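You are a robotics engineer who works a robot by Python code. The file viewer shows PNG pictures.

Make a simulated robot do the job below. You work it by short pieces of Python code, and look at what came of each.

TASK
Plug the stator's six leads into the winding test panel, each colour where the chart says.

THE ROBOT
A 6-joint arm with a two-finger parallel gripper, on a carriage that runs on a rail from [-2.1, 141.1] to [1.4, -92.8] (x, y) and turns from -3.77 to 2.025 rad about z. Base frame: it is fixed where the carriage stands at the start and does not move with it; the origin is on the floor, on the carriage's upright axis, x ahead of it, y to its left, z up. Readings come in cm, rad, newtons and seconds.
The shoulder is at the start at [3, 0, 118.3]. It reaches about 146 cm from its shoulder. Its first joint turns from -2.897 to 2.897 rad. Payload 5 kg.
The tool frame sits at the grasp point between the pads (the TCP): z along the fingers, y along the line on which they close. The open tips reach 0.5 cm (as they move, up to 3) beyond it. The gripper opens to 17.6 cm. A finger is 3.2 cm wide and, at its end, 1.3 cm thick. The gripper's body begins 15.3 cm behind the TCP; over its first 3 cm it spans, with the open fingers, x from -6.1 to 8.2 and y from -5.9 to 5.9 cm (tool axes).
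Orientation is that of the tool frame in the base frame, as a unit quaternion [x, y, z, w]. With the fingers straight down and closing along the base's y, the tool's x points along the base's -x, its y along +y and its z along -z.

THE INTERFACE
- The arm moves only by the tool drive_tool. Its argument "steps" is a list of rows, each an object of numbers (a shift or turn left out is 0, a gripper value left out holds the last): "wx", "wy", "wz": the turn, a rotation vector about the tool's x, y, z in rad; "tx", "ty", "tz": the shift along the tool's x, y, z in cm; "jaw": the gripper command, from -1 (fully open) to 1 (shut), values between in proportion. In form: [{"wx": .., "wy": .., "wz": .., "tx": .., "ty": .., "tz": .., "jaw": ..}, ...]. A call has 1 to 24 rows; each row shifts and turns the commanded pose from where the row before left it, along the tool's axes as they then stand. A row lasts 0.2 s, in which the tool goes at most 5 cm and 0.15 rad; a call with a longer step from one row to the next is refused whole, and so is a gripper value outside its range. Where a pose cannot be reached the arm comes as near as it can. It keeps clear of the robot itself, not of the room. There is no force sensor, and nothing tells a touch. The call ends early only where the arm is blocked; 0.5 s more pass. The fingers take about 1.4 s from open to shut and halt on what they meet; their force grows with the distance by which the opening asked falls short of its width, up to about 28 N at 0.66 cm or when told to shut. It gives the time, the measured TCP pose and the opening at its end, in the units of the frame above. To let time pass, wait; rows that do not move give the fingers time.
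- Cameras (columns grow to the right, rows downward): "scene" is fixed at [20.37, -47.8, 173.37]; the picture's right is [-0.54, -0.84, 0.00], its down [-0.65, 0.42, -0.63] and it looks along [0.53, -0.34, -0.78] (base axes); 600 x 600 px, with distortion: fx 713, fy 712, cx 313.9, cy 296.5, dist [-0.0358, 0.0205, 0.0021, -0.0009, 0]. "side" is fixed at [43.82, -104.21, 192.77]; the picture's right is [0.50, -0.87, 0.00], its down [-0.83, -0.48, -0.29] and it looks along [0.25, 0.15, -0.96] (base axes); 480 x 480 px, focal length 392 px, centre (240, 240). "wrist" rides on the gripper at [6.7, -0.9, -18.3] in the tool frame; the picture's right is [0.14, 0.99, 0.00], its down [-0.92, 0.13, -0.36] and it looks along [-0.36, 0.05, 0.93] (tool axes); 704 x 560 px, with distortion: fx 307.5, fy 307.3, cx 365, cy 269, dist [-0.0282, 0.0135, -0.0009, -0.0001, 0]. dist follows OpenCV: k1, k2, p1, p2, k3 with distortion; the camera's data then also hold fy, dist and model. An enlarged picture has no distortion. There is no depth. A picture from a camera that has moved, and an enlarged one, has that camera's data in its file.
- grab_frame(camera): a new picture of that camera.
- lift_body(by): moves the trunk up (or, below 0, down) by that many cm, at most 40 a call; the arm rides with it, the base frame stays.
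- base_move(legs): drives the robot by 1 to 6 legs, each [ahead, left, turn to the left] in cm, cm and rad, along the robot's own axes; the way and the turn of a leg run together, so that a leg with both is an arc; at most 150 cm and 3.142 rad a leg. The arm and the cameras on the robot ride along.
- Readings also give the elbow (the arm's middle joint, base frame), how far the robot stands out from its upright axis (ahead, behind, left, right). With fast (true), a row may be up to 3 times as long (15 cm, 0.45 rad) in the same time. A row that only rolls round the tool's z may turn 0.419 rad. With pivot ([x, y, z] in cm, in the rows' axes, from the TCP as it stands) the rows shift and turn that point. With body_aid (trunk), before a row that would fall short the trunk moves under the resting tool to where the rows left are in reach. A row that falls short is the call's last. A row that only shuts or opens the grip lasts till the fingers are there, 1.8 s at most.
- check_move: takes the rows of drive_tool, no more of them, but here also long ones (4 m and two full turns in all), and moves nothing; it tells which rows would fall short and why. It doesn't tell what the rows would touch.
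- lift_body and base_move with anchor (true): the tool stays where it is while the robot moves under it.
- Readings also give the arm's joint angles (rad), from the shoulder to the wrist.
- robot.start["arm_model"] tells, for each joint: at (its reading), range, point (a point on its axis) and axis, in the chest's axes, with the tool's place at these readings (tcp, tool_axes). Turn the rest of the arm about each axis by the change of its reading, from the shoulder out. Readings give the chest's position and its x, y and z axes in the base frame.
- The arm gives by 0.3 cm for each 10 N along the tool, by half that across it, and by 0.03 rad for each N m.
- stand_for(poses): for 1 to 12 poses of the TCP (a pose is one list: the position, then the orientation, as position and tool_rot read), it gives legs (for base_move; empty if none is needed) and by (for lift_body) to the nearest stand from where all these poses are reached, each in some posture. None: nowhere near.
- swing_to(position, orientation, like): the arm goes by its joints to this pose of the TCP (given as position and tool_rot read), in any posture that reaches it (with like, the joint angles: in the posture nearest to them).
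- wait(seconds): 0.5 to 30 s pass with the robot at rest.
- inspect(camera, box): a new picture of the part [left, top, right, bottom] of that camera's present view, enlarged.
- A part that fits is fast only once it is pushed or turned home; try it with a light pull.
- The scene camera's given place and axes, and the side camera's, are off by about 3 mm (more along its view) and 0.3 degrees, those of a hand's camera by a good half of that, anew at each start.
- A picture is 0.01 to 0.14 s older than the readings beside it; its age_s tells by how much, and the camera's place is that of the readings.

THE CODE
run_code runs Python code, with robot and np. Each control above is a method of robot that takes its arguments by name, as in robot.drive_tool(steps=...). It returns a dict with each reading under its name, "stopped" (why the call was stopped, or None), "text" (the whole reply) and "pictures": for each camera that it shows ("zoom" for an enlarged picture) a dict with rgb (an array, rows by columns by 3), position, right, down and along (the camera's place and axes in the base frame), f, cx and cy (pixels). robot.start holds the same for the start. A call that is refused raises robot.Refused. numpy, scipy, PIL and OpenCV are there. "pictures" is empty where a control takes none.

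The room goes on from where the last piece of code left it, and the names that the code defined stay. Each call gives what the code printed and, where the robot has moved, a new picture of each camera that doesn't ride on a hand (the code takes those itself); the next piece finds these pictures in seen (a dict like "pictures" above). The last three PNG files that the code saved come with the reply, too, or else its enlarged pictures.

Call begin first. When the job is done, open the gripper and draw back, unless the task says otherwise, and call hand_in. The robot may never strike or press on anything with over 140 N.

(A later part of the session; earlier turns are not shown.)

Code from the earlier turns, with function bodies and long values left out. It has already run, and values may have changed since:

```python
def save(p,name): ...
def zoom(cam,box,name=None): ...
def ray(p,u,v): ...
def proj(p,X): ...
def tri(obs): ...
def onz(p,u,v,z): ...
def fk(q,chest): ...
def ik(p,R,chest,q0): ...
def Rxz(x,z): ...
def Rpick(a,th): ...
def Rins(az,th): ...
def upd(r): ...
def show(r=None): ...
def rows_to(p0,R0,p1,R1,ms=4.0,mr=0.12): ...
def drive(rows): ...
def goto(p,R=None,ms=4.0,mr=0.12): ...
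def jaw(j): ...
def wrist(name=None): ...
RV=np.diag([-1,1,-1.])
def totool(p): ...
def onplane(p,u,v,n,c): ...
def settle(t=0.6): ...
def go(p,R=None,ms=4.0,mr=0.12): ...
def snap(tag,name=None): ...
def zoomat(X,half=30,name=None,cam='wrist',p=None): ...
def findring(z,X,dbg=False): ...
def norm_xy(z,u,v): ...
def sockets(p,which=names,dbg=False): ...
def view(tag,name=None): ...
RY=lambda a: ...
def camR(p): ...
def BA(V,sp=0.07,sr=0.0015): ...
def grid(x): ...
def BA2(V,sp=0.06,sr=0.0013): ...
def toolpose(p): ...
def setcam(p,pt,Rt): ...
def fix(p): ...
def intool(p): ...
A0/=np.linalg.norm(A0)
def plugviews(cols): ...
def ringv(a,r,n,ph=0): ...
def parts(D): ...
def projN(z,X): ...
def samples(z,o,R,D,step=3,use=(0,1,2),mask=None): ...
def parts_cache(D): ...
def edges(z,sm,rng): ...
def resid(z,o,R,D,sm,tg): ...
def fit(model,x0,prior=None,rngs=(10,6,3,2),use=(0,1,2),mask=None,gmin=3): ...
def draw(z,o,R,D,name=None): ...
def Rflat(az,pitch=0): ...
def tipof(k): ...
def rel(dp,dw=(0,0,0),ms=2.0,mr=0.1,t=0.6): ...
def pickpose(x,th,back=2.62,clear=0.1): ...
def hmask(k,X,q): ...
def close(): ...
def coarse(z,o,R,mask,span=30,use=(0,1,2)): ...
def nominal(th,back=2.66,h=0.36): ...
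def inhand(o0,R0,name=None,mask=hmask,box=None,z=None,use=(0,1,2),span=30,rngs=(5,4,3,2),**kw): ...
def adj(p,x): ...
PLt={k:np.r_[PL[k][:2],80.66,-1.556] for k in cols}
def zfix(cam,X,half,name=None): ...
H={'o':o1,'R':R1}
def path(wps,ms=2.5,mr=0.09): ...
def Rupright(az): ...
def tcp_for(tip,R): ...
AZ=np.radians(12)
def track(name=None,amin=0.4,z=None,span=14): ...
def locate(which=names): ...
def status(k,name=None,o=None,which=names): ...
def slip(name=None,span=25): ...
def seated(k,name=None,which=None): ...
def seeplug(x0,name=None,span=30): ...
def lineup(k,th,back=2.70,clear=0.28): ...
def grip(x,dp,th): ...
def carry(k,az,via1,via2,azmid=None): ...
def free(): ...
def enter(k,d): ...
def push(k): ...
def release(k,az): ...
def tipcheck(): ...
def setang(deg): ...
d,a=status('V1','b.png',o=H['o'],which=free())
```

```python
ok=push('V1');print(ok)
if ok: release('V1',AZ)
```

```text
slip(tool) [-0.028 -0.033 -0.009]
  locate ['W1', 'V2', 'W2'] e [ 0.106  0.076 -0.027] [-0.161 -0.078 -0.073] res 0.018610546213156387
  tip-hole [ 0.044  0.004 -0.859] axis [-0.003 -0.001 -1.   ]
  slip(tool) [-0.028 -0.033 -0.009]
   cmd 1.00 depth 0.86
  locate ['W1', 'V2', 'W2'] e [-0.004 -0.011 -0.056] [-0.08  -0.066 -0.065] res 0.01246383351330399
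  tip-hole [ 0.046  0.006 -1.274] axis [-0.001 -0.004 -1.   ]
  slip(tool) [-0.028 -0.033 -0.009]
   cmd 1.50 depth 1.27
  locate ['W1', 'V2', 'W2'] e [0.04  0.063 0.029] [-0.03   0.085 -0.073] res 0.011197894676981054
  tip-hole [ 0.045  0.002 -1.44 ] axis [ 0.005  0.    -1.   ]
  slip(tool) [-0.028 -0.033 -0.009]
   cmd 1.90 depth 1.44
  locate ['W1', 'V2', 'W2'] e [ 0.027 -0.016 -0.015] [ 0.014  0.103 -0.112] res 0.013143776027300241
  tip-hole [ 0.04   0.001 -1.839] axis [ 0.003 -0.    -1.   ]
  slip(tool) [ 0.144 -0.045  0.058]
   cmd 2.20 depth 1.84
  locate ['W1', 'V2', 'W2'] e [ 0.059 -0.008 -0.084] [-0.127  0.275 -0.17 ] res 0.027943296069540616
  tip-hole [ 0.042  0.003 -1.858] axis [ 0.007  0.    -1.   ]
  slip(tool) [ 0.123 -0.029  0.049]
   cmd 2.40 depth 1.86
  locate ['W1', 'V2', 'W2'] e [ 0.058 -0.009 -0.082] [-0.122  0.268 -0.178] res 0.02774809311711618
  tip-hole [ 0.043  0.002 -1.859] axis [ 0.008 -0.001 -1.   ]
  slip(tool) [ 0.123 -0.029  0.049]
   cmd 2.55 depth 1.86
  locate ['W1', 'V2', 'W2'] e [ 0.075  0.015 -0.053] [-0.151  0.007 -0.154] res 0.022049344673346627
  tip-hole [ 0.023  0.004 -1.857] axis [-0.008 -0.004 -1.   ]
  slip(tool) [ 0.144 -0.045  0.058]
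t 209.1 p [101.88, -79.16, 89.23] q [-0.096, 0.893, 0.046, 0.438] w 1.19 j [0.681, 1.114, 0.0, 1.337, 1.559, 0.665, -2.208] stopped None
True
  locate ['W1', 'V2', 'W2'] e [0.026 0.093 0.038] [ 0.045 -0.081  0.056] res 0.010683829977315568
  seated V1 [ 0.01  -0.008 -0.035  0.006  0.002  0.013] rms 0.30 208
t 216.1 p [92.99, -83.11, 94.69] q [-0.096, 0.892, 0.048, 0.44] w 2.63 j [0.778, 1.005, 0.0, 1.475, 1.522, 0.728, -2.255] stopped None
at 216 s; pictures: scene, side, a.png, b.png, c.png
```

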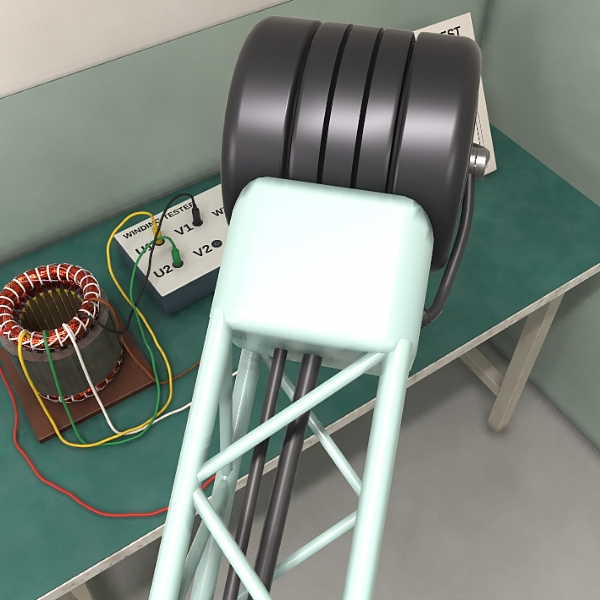

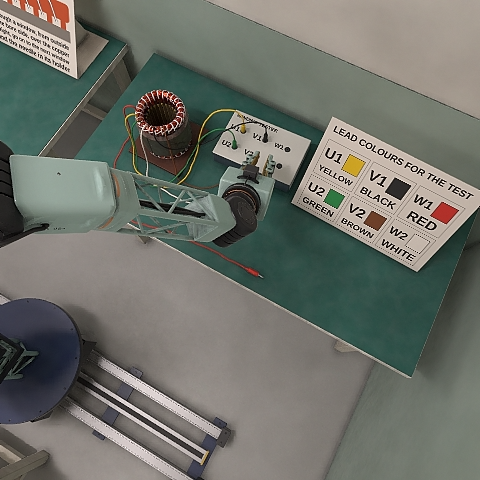

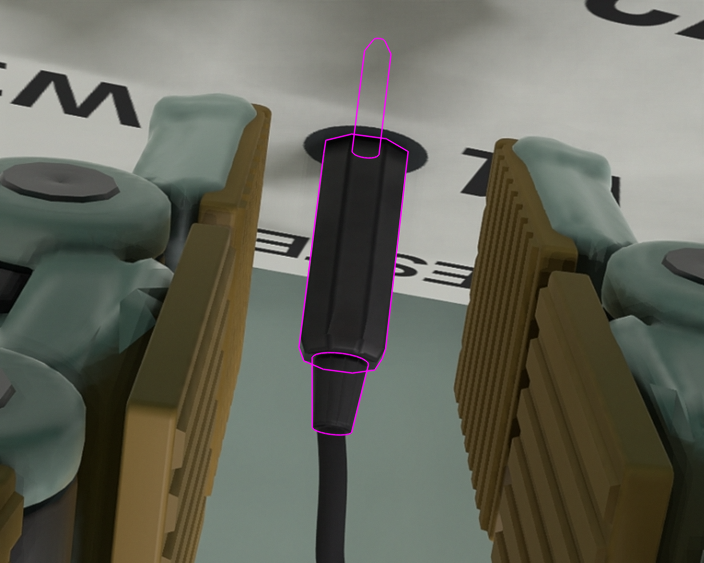

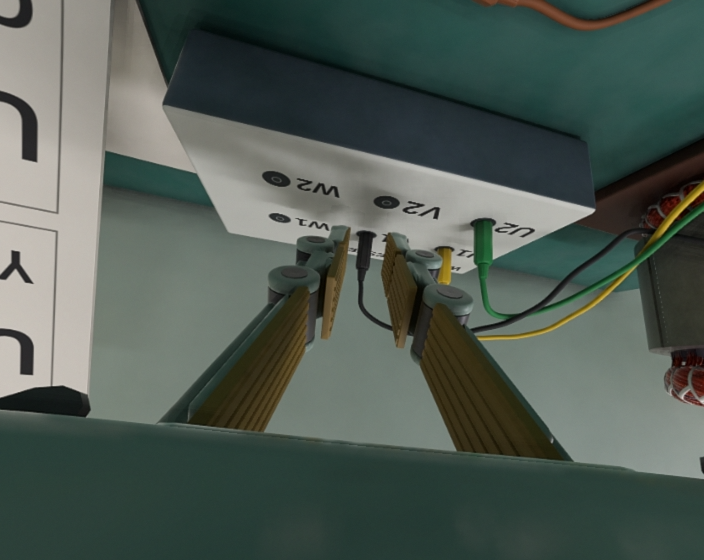

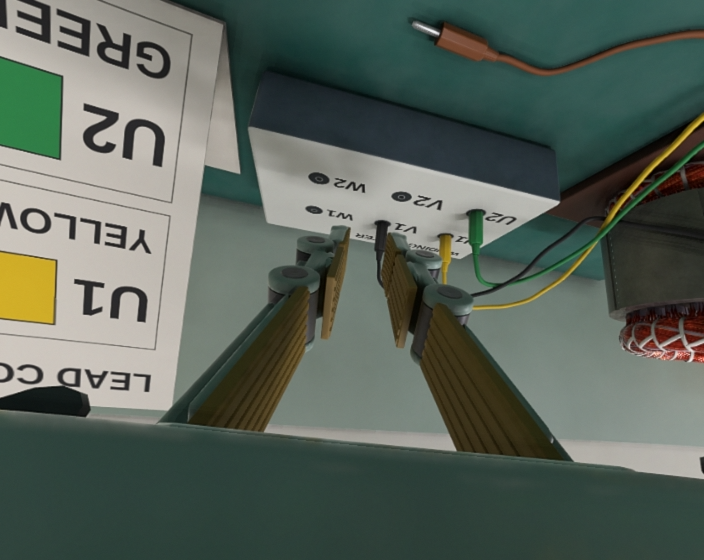

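```python
TH=np.radians(33)
path([([85,-84,101],RY(12)@RV),([85,-83,99],Rpick(A0,0))],ms=3.5,mr=0.12)
jaw(0.73)
pp,Rp=pickpose(PLt['brown'],TH,2.95,0.3);print(pp);path([(pp+[0,0,6],Rp)],ms=3.5,mr=0.12);wrist('a.png');show()
zoom('side',[140,80,280,220],'b.png');zoomat([90,-67,92],110,'c.png',cam='scene');
```

```text
path err [ 0.04  0.01 -0.09] [-0.001 -0.004 -0.005]
[ 87.712 -78.609  83.328]
  path err [0.078 0.039 0.342] [0.004 0.001 0.004]
t 224.2 p [87.79, -78.57, 89.67] q [0.685, -0.672, 0.201, 0.198] w 2.36 j [0.393, 0.991, 0.0, 1.435, -0.908, 0.682, -1.269] stopped None
at 224 s; pictures: scene, side, a.png, b.png, c.png
```

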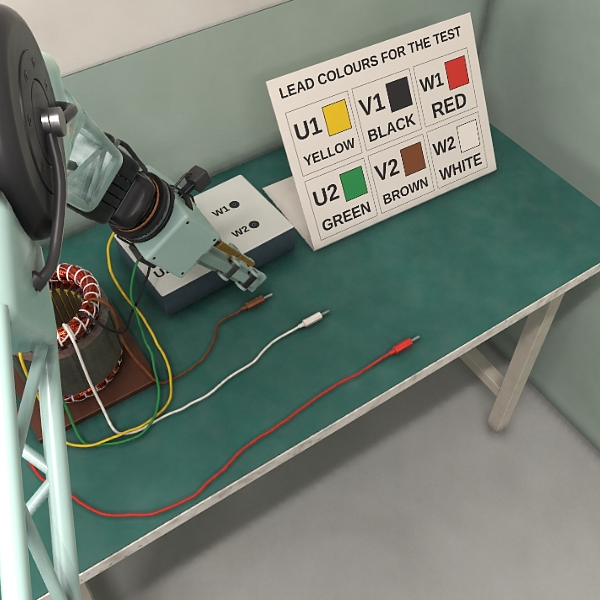

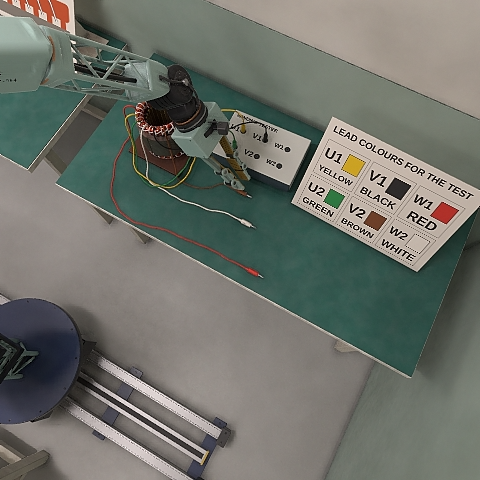

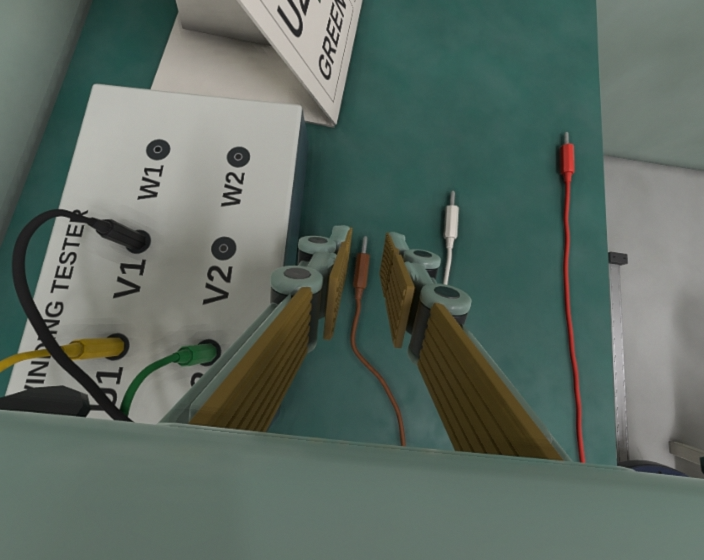

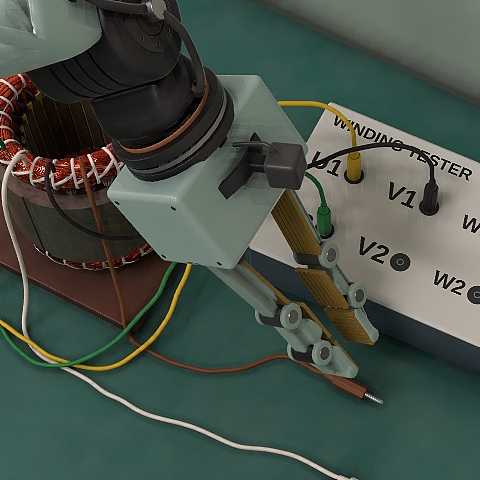

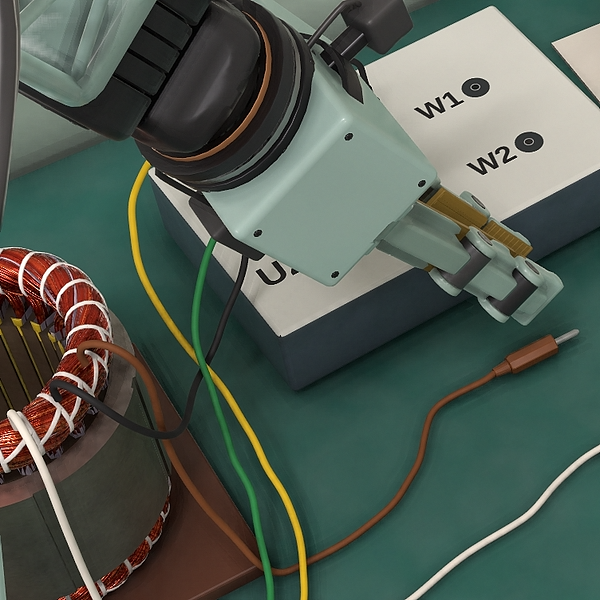

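```python
x,dp=lineup('brown',TH,2.95,0.3);show();zoomat([90,-70,88],100,'c.png',cam='scene');
```

```text
go [ 87.712 -78.609  86.328] err [-0.112 -0.021 -0.238] [-0.005  0.     0.001]
  plug [ 87.765 -81.555  80.627  -1.556] rms 0.18 n 312
  plug [ 87.729 -81.488  80.621  -1.557] rms 0.20 n 339
  to go [ 0.035  0.085 -0.634]
t 227.2 p [87.64, -78.57, 83.89] q [0.681, -0.676, 0.202, 0.197] w 2.36 j [0.393, 1.056, 0.0, 1.429, -0.969, 0.649, -1.18] stopped None
at 227 s; pictures: scene, side, a.png, b.png, c.png
```

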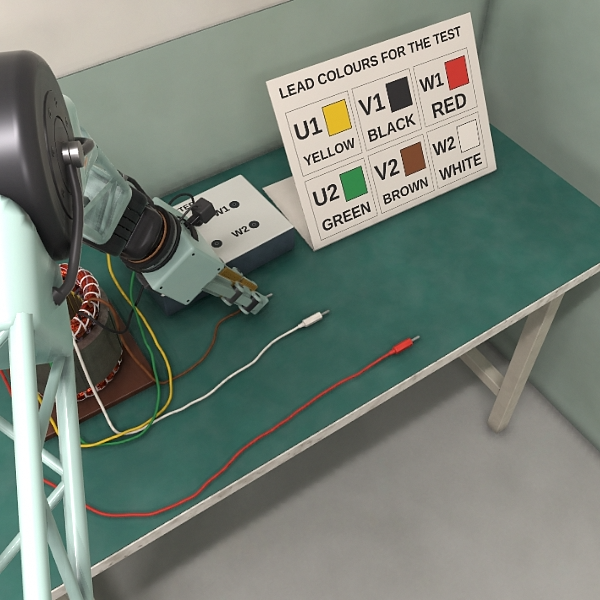

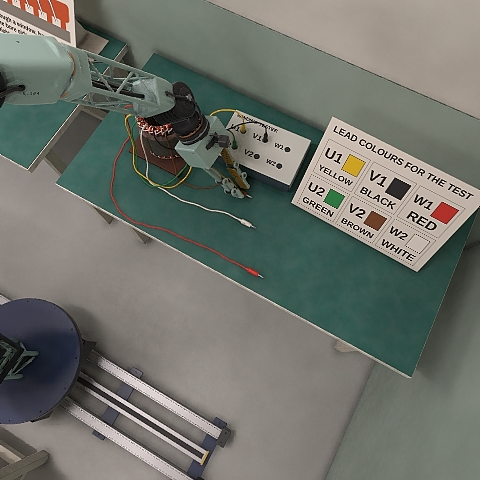

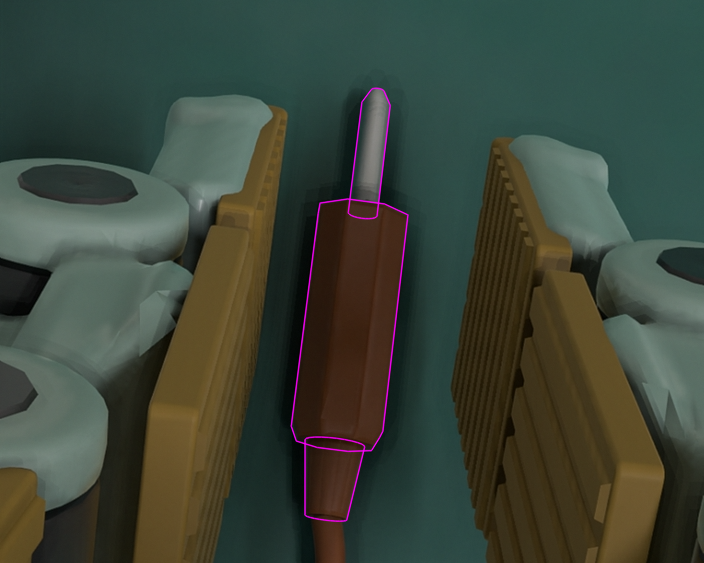

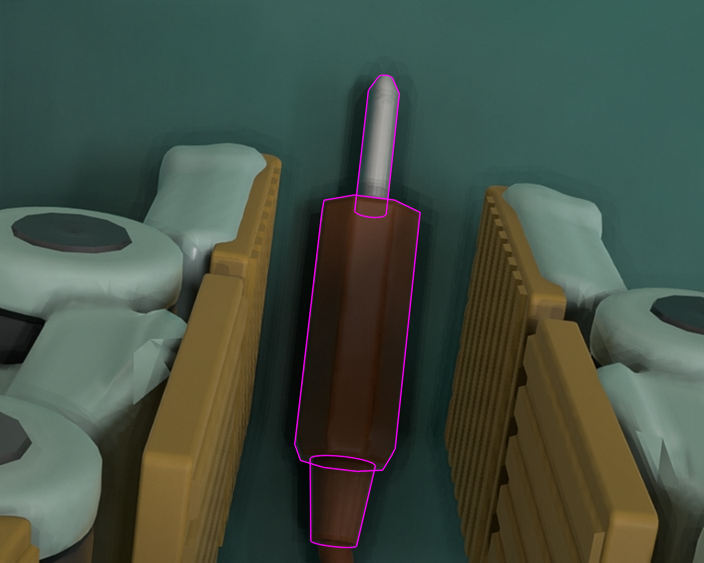

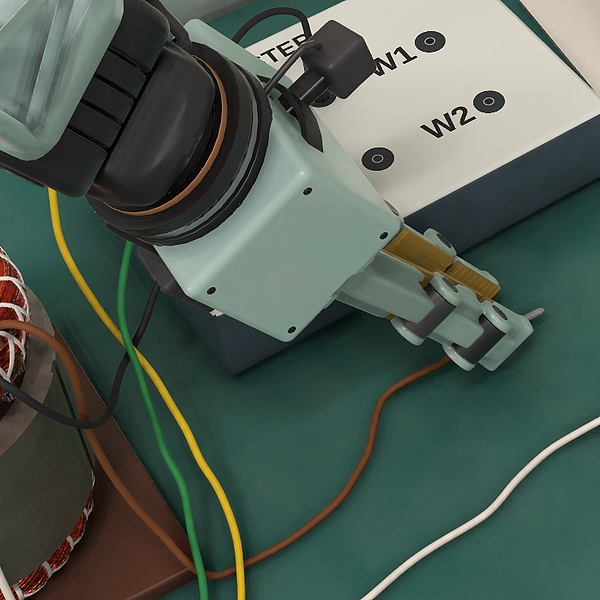

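```python
BOX=[305,200,421,292]
g=grip(x,dp+[0,0,-0.06],TH);show();tipcheck()
```

```text
plug [ 87.679 -81.475  80.632  -1.557] rms 0.19 n 346
  pre o [ 1.025 -0.025  3.81 ] back 2.92 h 0.33
t 231.1 p [87.72, -78.45, 83.15] q [0.681, -0.675, 0.202, 0.2] w 1.19 j [0.391, 1.065, 0.0, 1.426, -0.977, 0.651, -1.169] stopped None
  inhand o [ 1.115 -0.025  3.821] tip [ 2.628 -0.023  4.797] ang 32.8 back 3.00 h 0.36 dr [-0.022 -0.002 -0.008] rms 0.32 n 261 sg [0.008 0.002]
  inhand o [ 1.071 -0.013  4.025] tip [ 2.601 -0.011  4.973] ang 31.8 back 3.07 h 0.11 dr [-0.009 -0.02  -0.008] rms 0.30 n 259 sg [0.01  0.002]
  track shift [ 0.089 -0.012  0.035] rms 0.23 84
  held o [ 1.115 -0.012  3.845]
t 234.2 p [87.64, -77.59, 90.12] q [0.681, -0.675, 0.2, 0.2] w 1.19 j [0.382, 0.983, 0.0, 1.443, -0.902, 0.695, -1.257] stopped None
  locate ['V2', 'W2'] e [0.047 0.044 0.013] [-0.003 -0.02   0.047] res 0.002288441812700742
  tip(tool) [ 2.631 -0.024  4.844] [0.01, 0.01] rms 0.10
  tip(tool) [ 2.629 -0.029  4.821] [0.006, 0.006] rms 0.18
  all [ 2.633 -0.025  4.829] [0.009, 0.015, 0.011] assumed [ 2.625 -0.024  4.824]
at 234 s; pictures: scene, side, c.png, a.png, b.png
```

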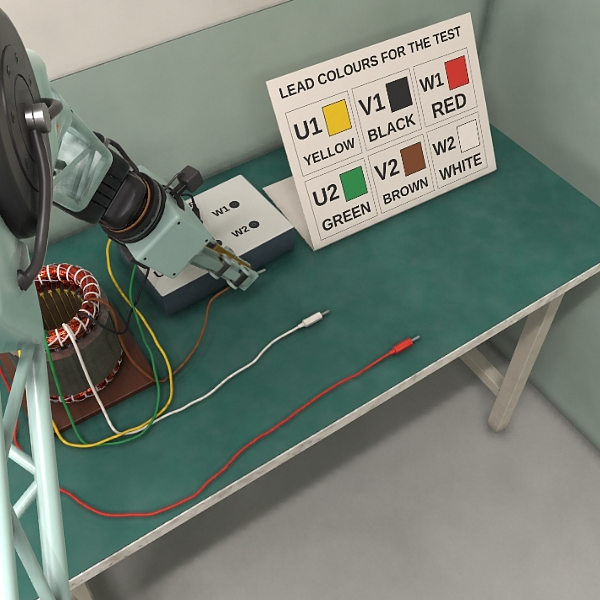

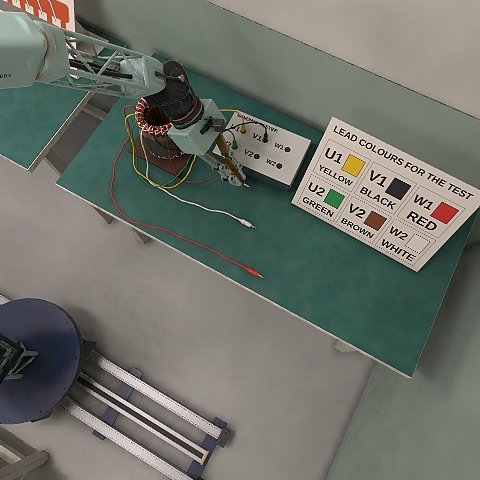

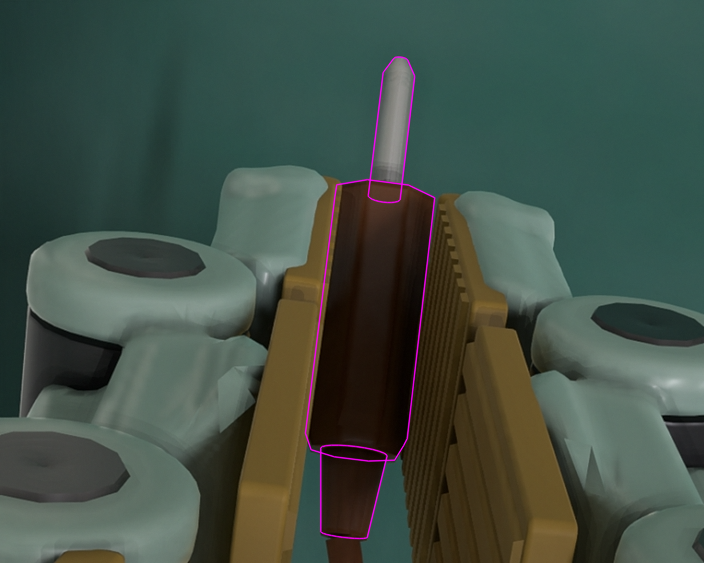

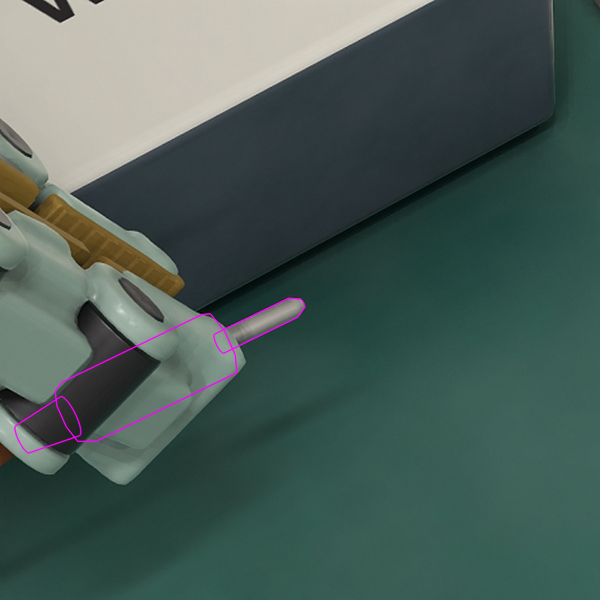

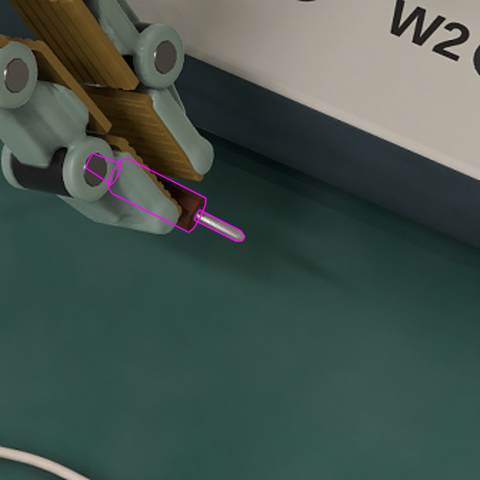

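```python
setang(32.7)
d,a=carry('V2',AZ,[85,-78,95],[85,-78,96])
```

```text
path err [0.05 0.19 0.15] [-0.004 -0.     0.001]
  path err [0.231 0.089 0.132] [ 0.001 -0.003 -0.001]
t 244.3 p [95.91, -79.5, 92.54] q [-0.091, 0.872, 0.05, 0.478] w 1.19 j [0.744, 1.044, 0.0, 1.51, 1.728, 0.77, -2.433] stopped None
  track shift [0.014 0.035 0.004] rms 0.28 84
  locate ['W1', 'V2', 'W2'] e [ 0.001  0.048 -0.005] [ 0.027 -0.016  0.152] res 0.014918507270157838
  tip-hole [0.181 0.123 1.655] axis [ 0.003  0.002 -1.   ]
at 244 s; pictures: scene, side, b.png, a.png, c.png
```

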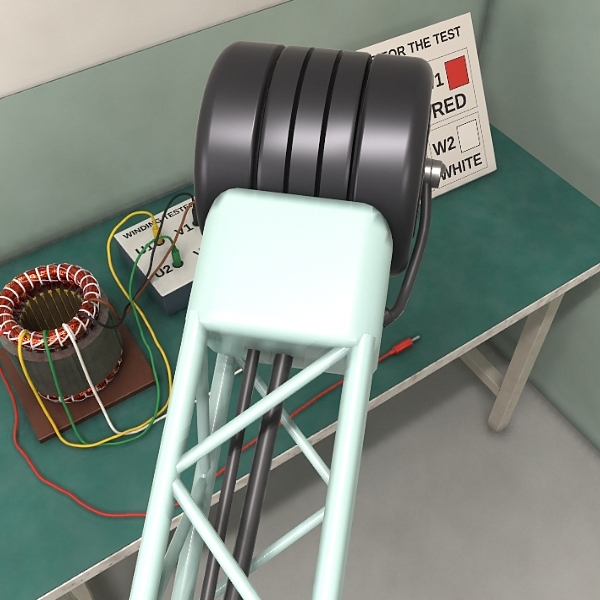

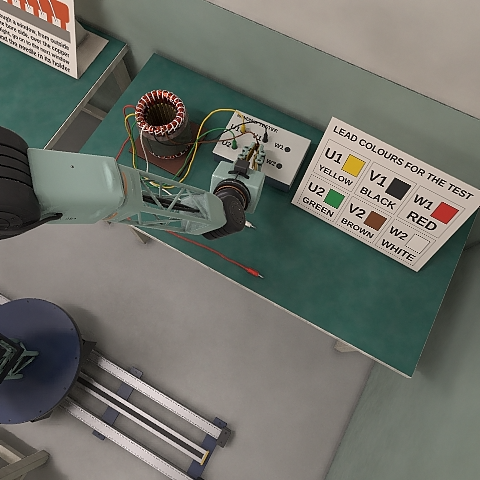

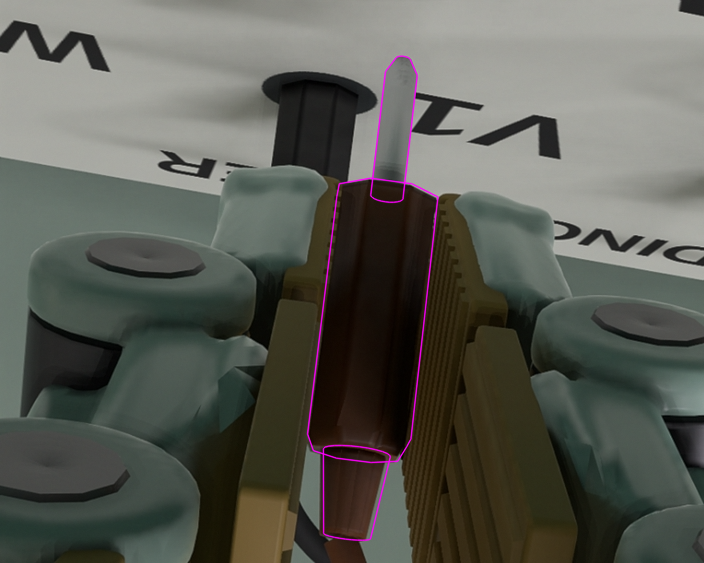

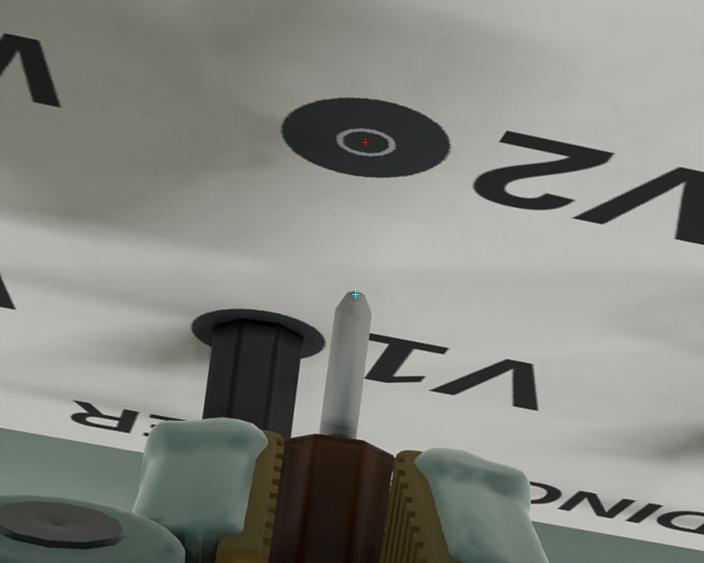

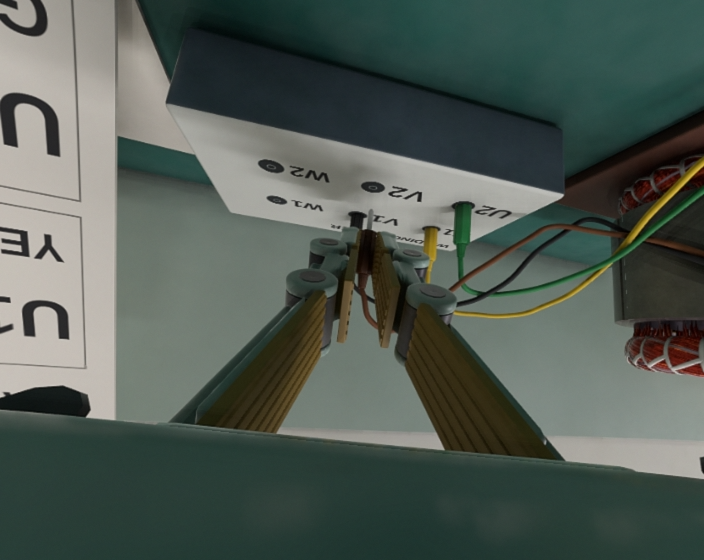

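```python
def enter(k,d):
    o=H['o']
    rel(np.array([0,0,0.6])-d,ms=0.5);d,a=status(k,o=o,which=free())
    for i in range(4):
        rel(np.array([0,0,0.25])-d*[0.7,0.7,1],ms=0.5);d,a=status(k,'a.png',o=o,which=free())
        if np.hypot(d[0],d[1])<0.085: break
    else: return d
    dp=np.array([0,0,-0.45])-d*[0.6,0.6,1];rel(dp,ms=0.15);H['cmd']=0.45;d,a=status(k,'b.png',o=o,which=free());slip('c.png');show();return d
d=enter('V2',d)
```

```text
locate ['W1', 'V2', 'W2'] e [ 0.009  0.084 -0.008] [-0.108  0.172 -0.046] res 0.02901559860343156
  tip-hole [ 0.025 -0.102  0.412] axis [ 0.002  0.001 -1.   ]
  locate ['W1', 'W2'] e [ 0.005  0.021 -0.066] [0.02  0.17  0.061] res 0.015796203020354144
  tip-hole [-0.079 -0.017  0.259] axis [ 0.003  0.003 -1.   ]
  locate ['W1', 'W2'] e [ 0.03  -0.003 -0.011] [-0.003  0.108 -0.091] res 0.016193273715054274
  tip-hole [-0.022  0.004 -0.361] axis [ 0.005  0.002 -1.   ]
  slip(tool) [-0.005 -0.036  0.   ]
t 248.8 p [95.6, -79.74, 90.51] q [-0.091, 0.872, 0.051, 0.479] w 1.19 j [0.745, 1.07, 0.0, 1.504, 1.749, 0.777, -2.463] stopped None
at 249 s; pictures: scene, side, a.png, b.png, c.png
```

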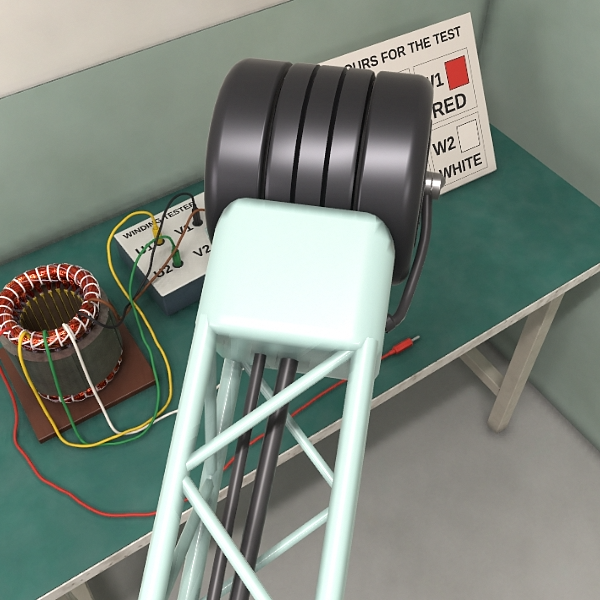

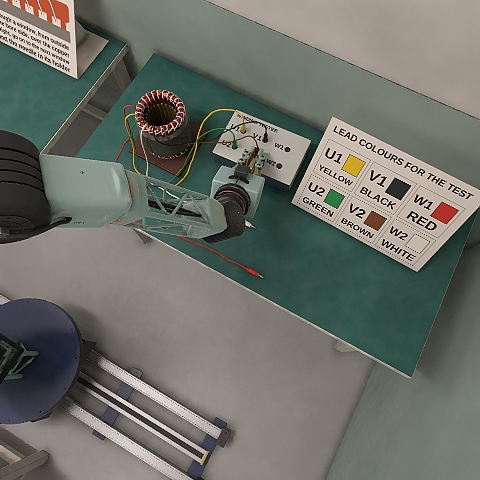

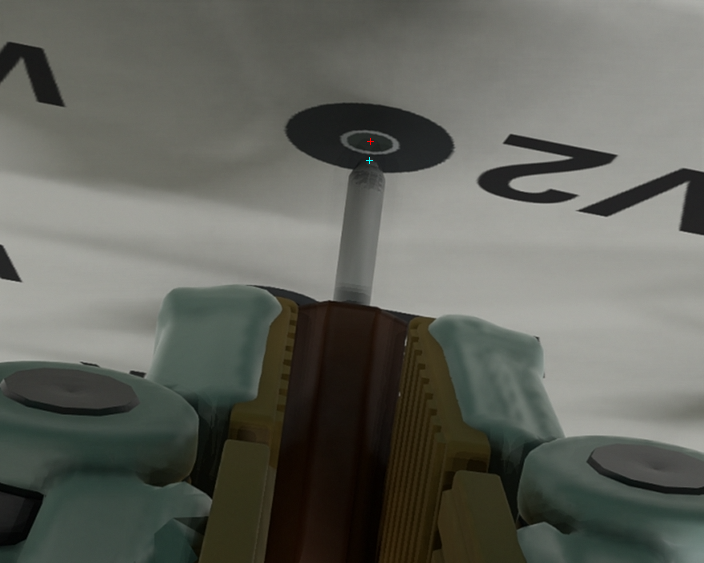

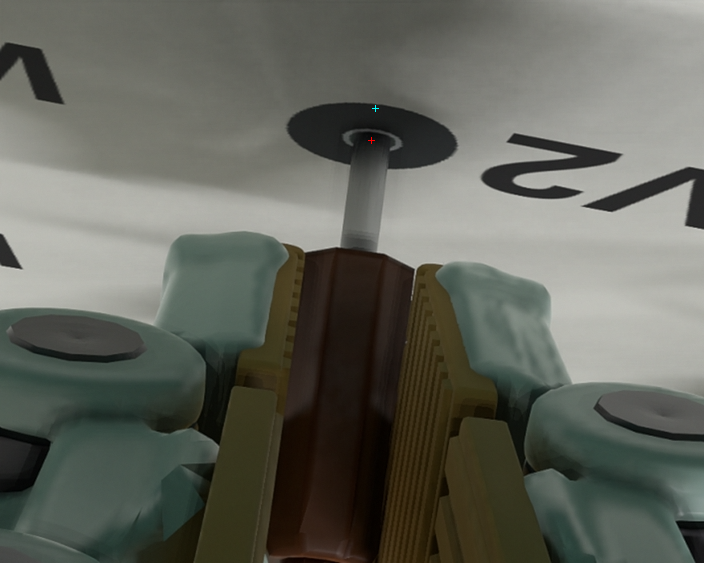

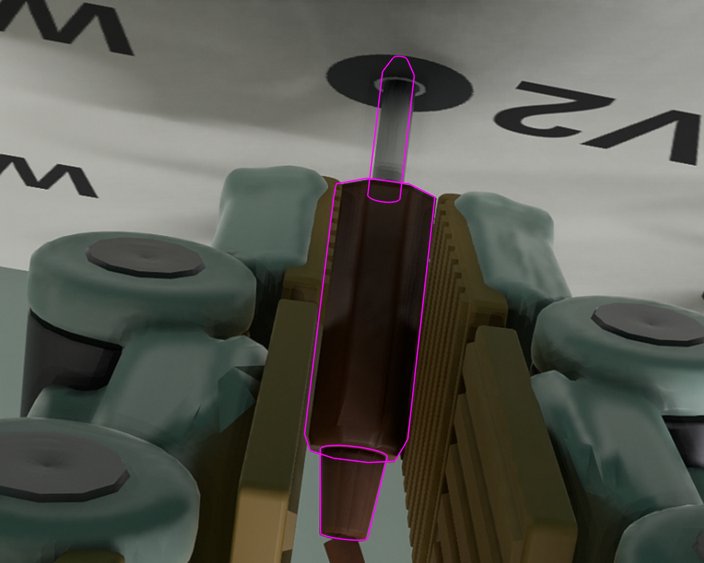

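```python
ok=push('V2');print(ok)
if ok: release('V2',AZ)
```

```text
slip(tool) [-0.005 -0.036  0.   ]
  locate ['W1', 'W2'] e [0.025 0.068 0.009] [ 0.007  0.03  -0.07 ] res 0.0098682878244985
  tip-hole [ 0.025  0.008 -0.822] axis [ 0.008  0.001 -1.   ]
  slip(tool) [-0.005 -0.036  0.   ]
   cmd 1.00 depth 0.82
  locate ['W1', 'W2'] e [ 0.017  0.051 -0.034] [ 0.02   0.056 -0.159] res 0.016614128876893952
  tip-hole [-0.035  0.019 -1.225] axis [ 0.006  0.002 -1.   ]
  slip(tool) [-0.005 -0.036  0.   ]
   cmd 1.50 depth 1.23
  locate ['W1', 'W2'] e [ 0.018 -0.066 -0.068] [ 0.001  0.269 -0.119] res 0.024288410939189986
  tip-hole [-0.011  0.013 -1.434] axis [ 0.012  0.004 -1.   ]
  slip(tool) [-0.029 -0.045 -0.009]
   cmd 1.90 depth 1.43
  locate ['W1', 'W2'] e [ 0.026  0.1   -0.015] [ 0.012  0.094 -0.061] res 0.013507375012985282
  tip-hole [ 0.028  0.014 -1.841] axis [ 0.011  0.005 -1.   ]
  slip(tool) [-0.016 -0.035 -0.004]
   cmd 2.20 depth 1.84
  locate ['W1', 'W2'] e [ 0.019  0.067 -0.032] [0.013 0.166 0.012] res 0.017229426350352725
  tip-hole [ 0.059  0.007 -1.866] axis [ 0.014  0.003 -1.   ]
  slip(tool) [-0.016 -0.035 -0.004]
   cmd 2.40 depth 1.87
  locate ['W1', 'W2'] e [0.02  0.052 0.012] [-0.     0.036 -0.032] res 0.006491727783346363
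  tip-hole [ 0.04   0.008 -1.858] axis [ 0.016  0.004 -1.   ]
  slip(tool) [-0.016 -0.035 -0.004]
   cmd 2.55 depth 1.86
  locate ['W1', 'W2'] e [ 0.016  0.056 -0.088] [ 0.026  0.15  -0.094] res 0.017572665302120517
  tip-hole [-0.046  0.016 -1.826] axis [ 0.     0.003 -1.   ]
  slip(tool) [-0.016 -0.035 -0.004]
t 258.1 p [95.66, -79.73, 89.11] q [-0.091, 0.873, 0.051, 0.477] w 1.19 j [0.745, 1.086, 0.0, 1.499, 1.758, 0.775, -2.477] stopped None
True
  locate ['W1', 'W2'] e [0.002 0.049 0.015] [ 0.009 -0.041  0.009] res 0.0047922845146446125
  seated V2 [ 0.002 -0.002 -0.016  0.01  -0.008  0.012] rms 0.29 210
t 265.5 p [86.87, -83.44, 94.66] q [-0.091, 0.873, 0.05, 0.476] w 2.59 j [0.848, 0.984, 0.0, 1.613, 1.67, 0.827, -2.478] stopped None
at 265 s; pictures: scene, side, a.png, b.png, c.png
```

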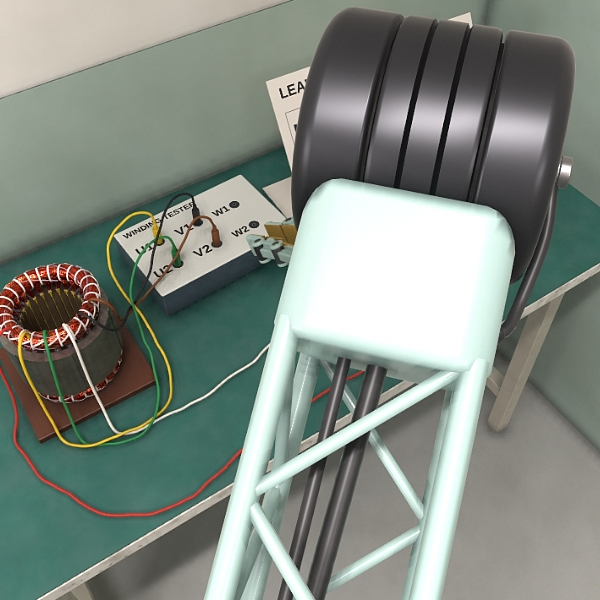

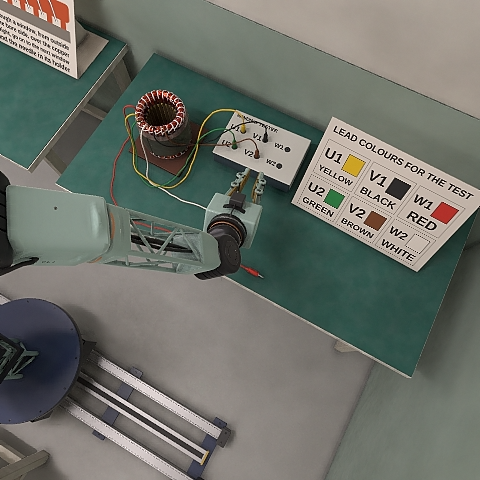

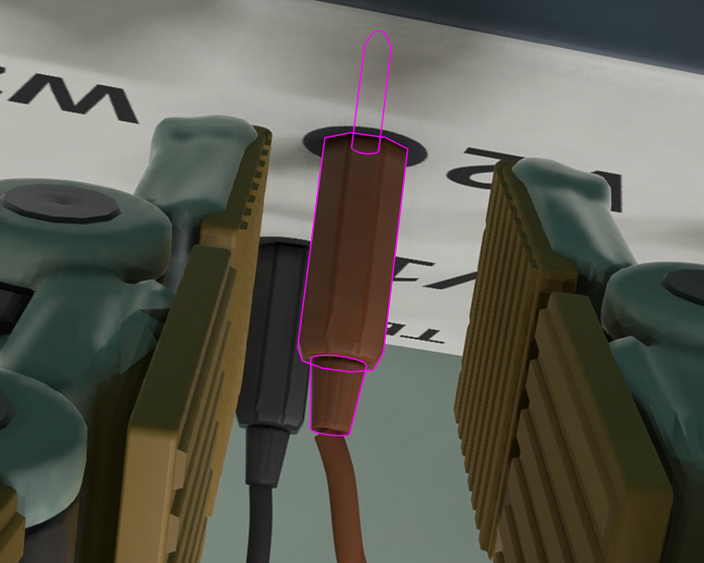

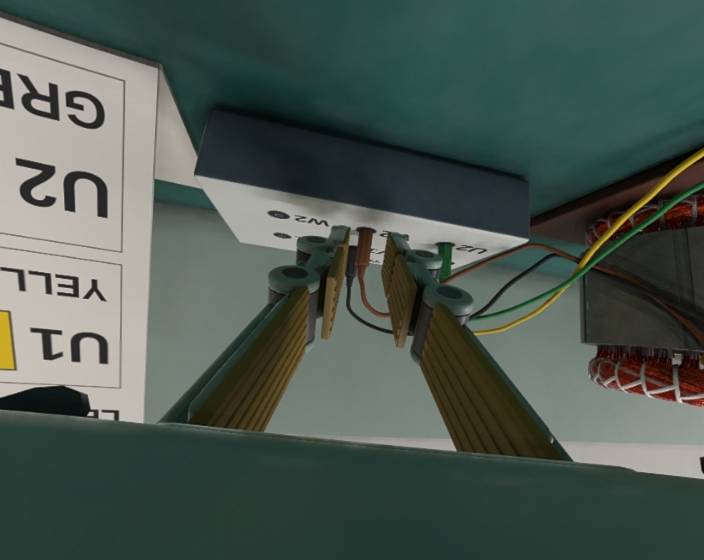

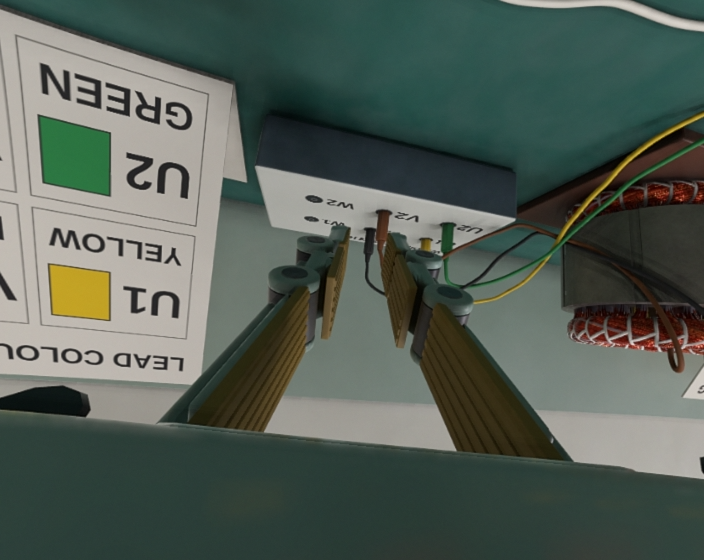

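```python
TH=np.radians(45);BOX=[305,208,421,300]
path([([76,-86,100],RY(12)@RV),([70,-90,98],Rpick(A0,0))],ms=3.5,mr=0.12)
jaw(0.73)
pp,Rp=pickpose(PLt['red'],TH,2.7,0.28);path([(pp+[0,0,7],Rp)],ms=3.5,mr=0.12)
x,dp=lineup('red',TH);wrist('c.png');show()
```

```text
path err [-0.02 -0.02 -0.21] [ 0.007 -0.004  0.003]
  path err [ 0.011 -0.18   0.081] [-0.004  0.     0.   ]
  go [ 67.439 -93.56   86.239] err [-0.179 -0.11   0.041] [-0.001  0.     0.   ]
  plug [ 67.469 -96.819  80.664  -1.558] rms 0.13 n 290
  plug [ 67.448 -96.831  80.636  -1.557] rms 0.18 n 310
  to go [-0.024 -0.043 -0.53 ]
t 277.2 p [67.43, -93.4, 83.66] q [0.658, -0.65, 0.272, 0.267] w 2.35 j [0.607, 0.997, 0.0, 1.789, -1.805, 0.628, -0.503] stopped None
at 277 s; pictures: scene, side, a.png, b.png, c.png
```

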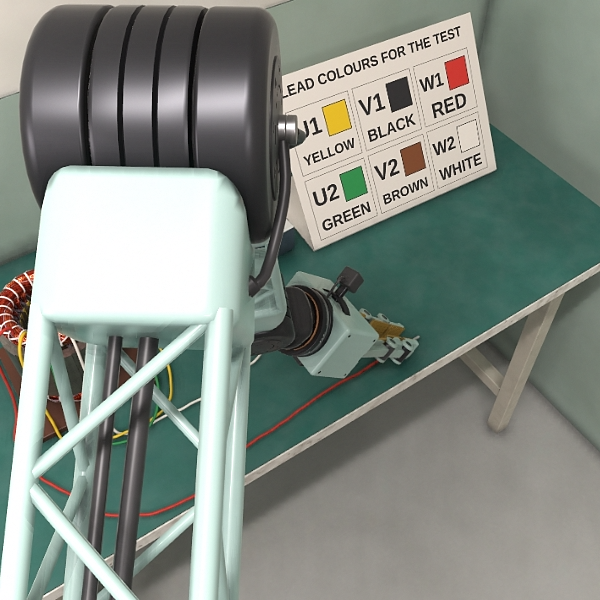

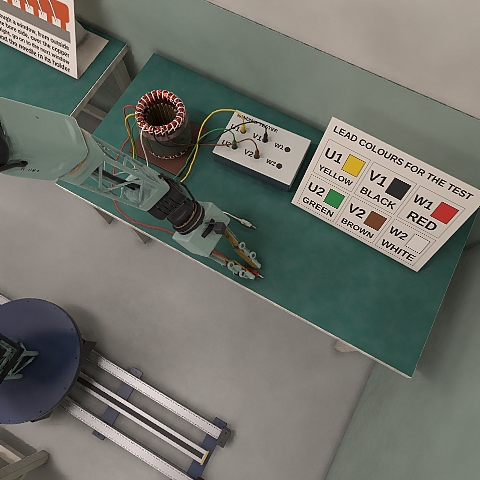

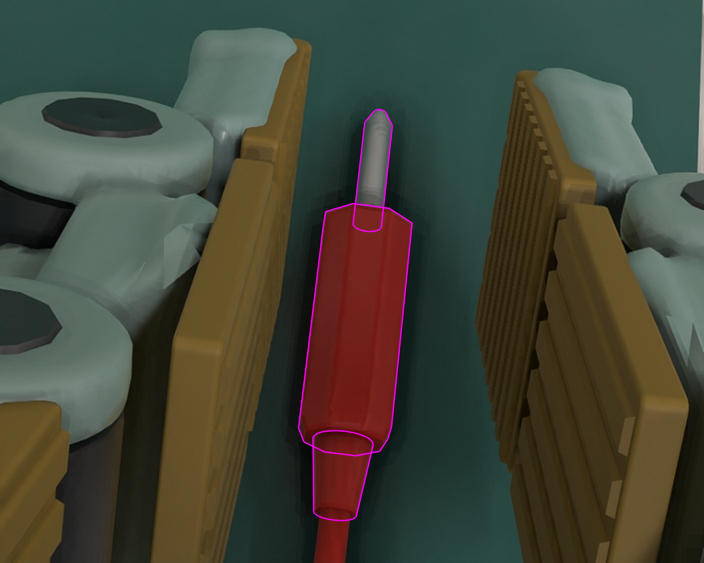

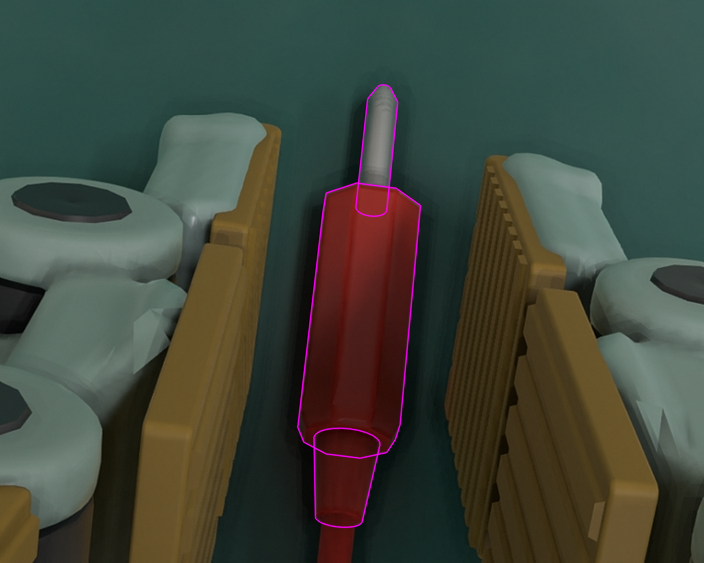

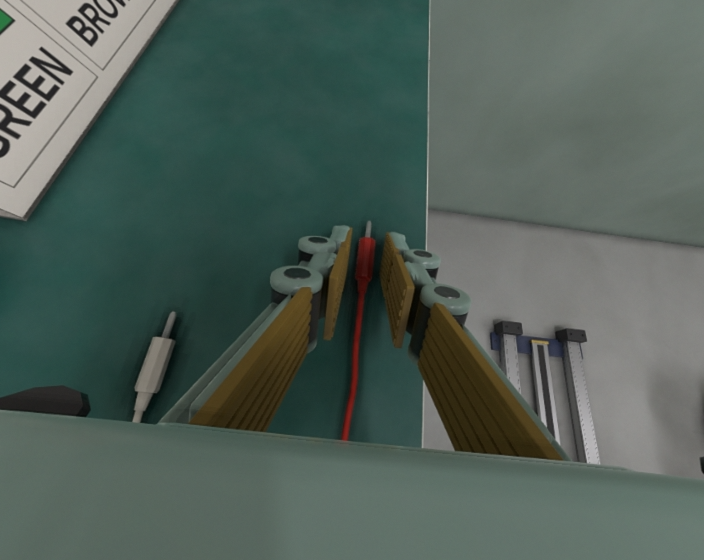

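```python
g=grip(x,dp+[0,0,-0.04],TH);show();tipcheck()
```

```text
plug [ 67.474 -96.756  80.63   -1.557] rms 0.17 n 315
  pre o [0.574 0.063 4.204] back 2.74 h 0.32
t 280.7 p [67.54, -93.36, 83.24] q [0.658, -0.65, 0.272, 0.267] w 1.2 j [0.607, 1.004, 0.0, 1.785, -1.81, 0.628, -0.496] stopped None
  inhand o [ 0.554 -0.024  4.259] tip [ 1.839 -0.022  5.52 ] ang 44.5 back 2.77 h 0.25 dr [-0.009 -0.004 -0.002] rms 0.30 n 234 sg [0.011 0.001]
  inhand o [ 0.483 -0.009  4.529] tip [ 1.791 -0.007  5.765] ang 43.4 back 2.91 h -0.04 dr [-0.005 -0.023 -0.002] rms 0.28 n 235 sg [0.012 0.001]
  track shift [-0.005 -0.021 -0.   ] rms 0.21 74
  held o [ 0.569 -0.021  4.204]
t 283.8 p [67.45, -92.34, 90.43] q [0.658, -0.65, 0.272, 0.266] w 1.2 j [0.597, 0.901, 0.0, 1.819, -1.705, 0.62, -0.611] stopped None
  locate [] e [0. 0. 0.] [0. 0. 0.] res None
  tip(tool) [ 1.874 -0.024  5.535] [0.039, 0.039] rms 0.10
  tip(tool) [ 1.83  -0.04   5.611] [0.026, 0.026] rms 0.09
  all [ 1.869 -0.039  5.577] [0.046, 0.034, 0.016] assumed [ 1.848 -0.023  5.47 ]
at 284 s; pictures: scene, side, c.png, a.png, b.png
```

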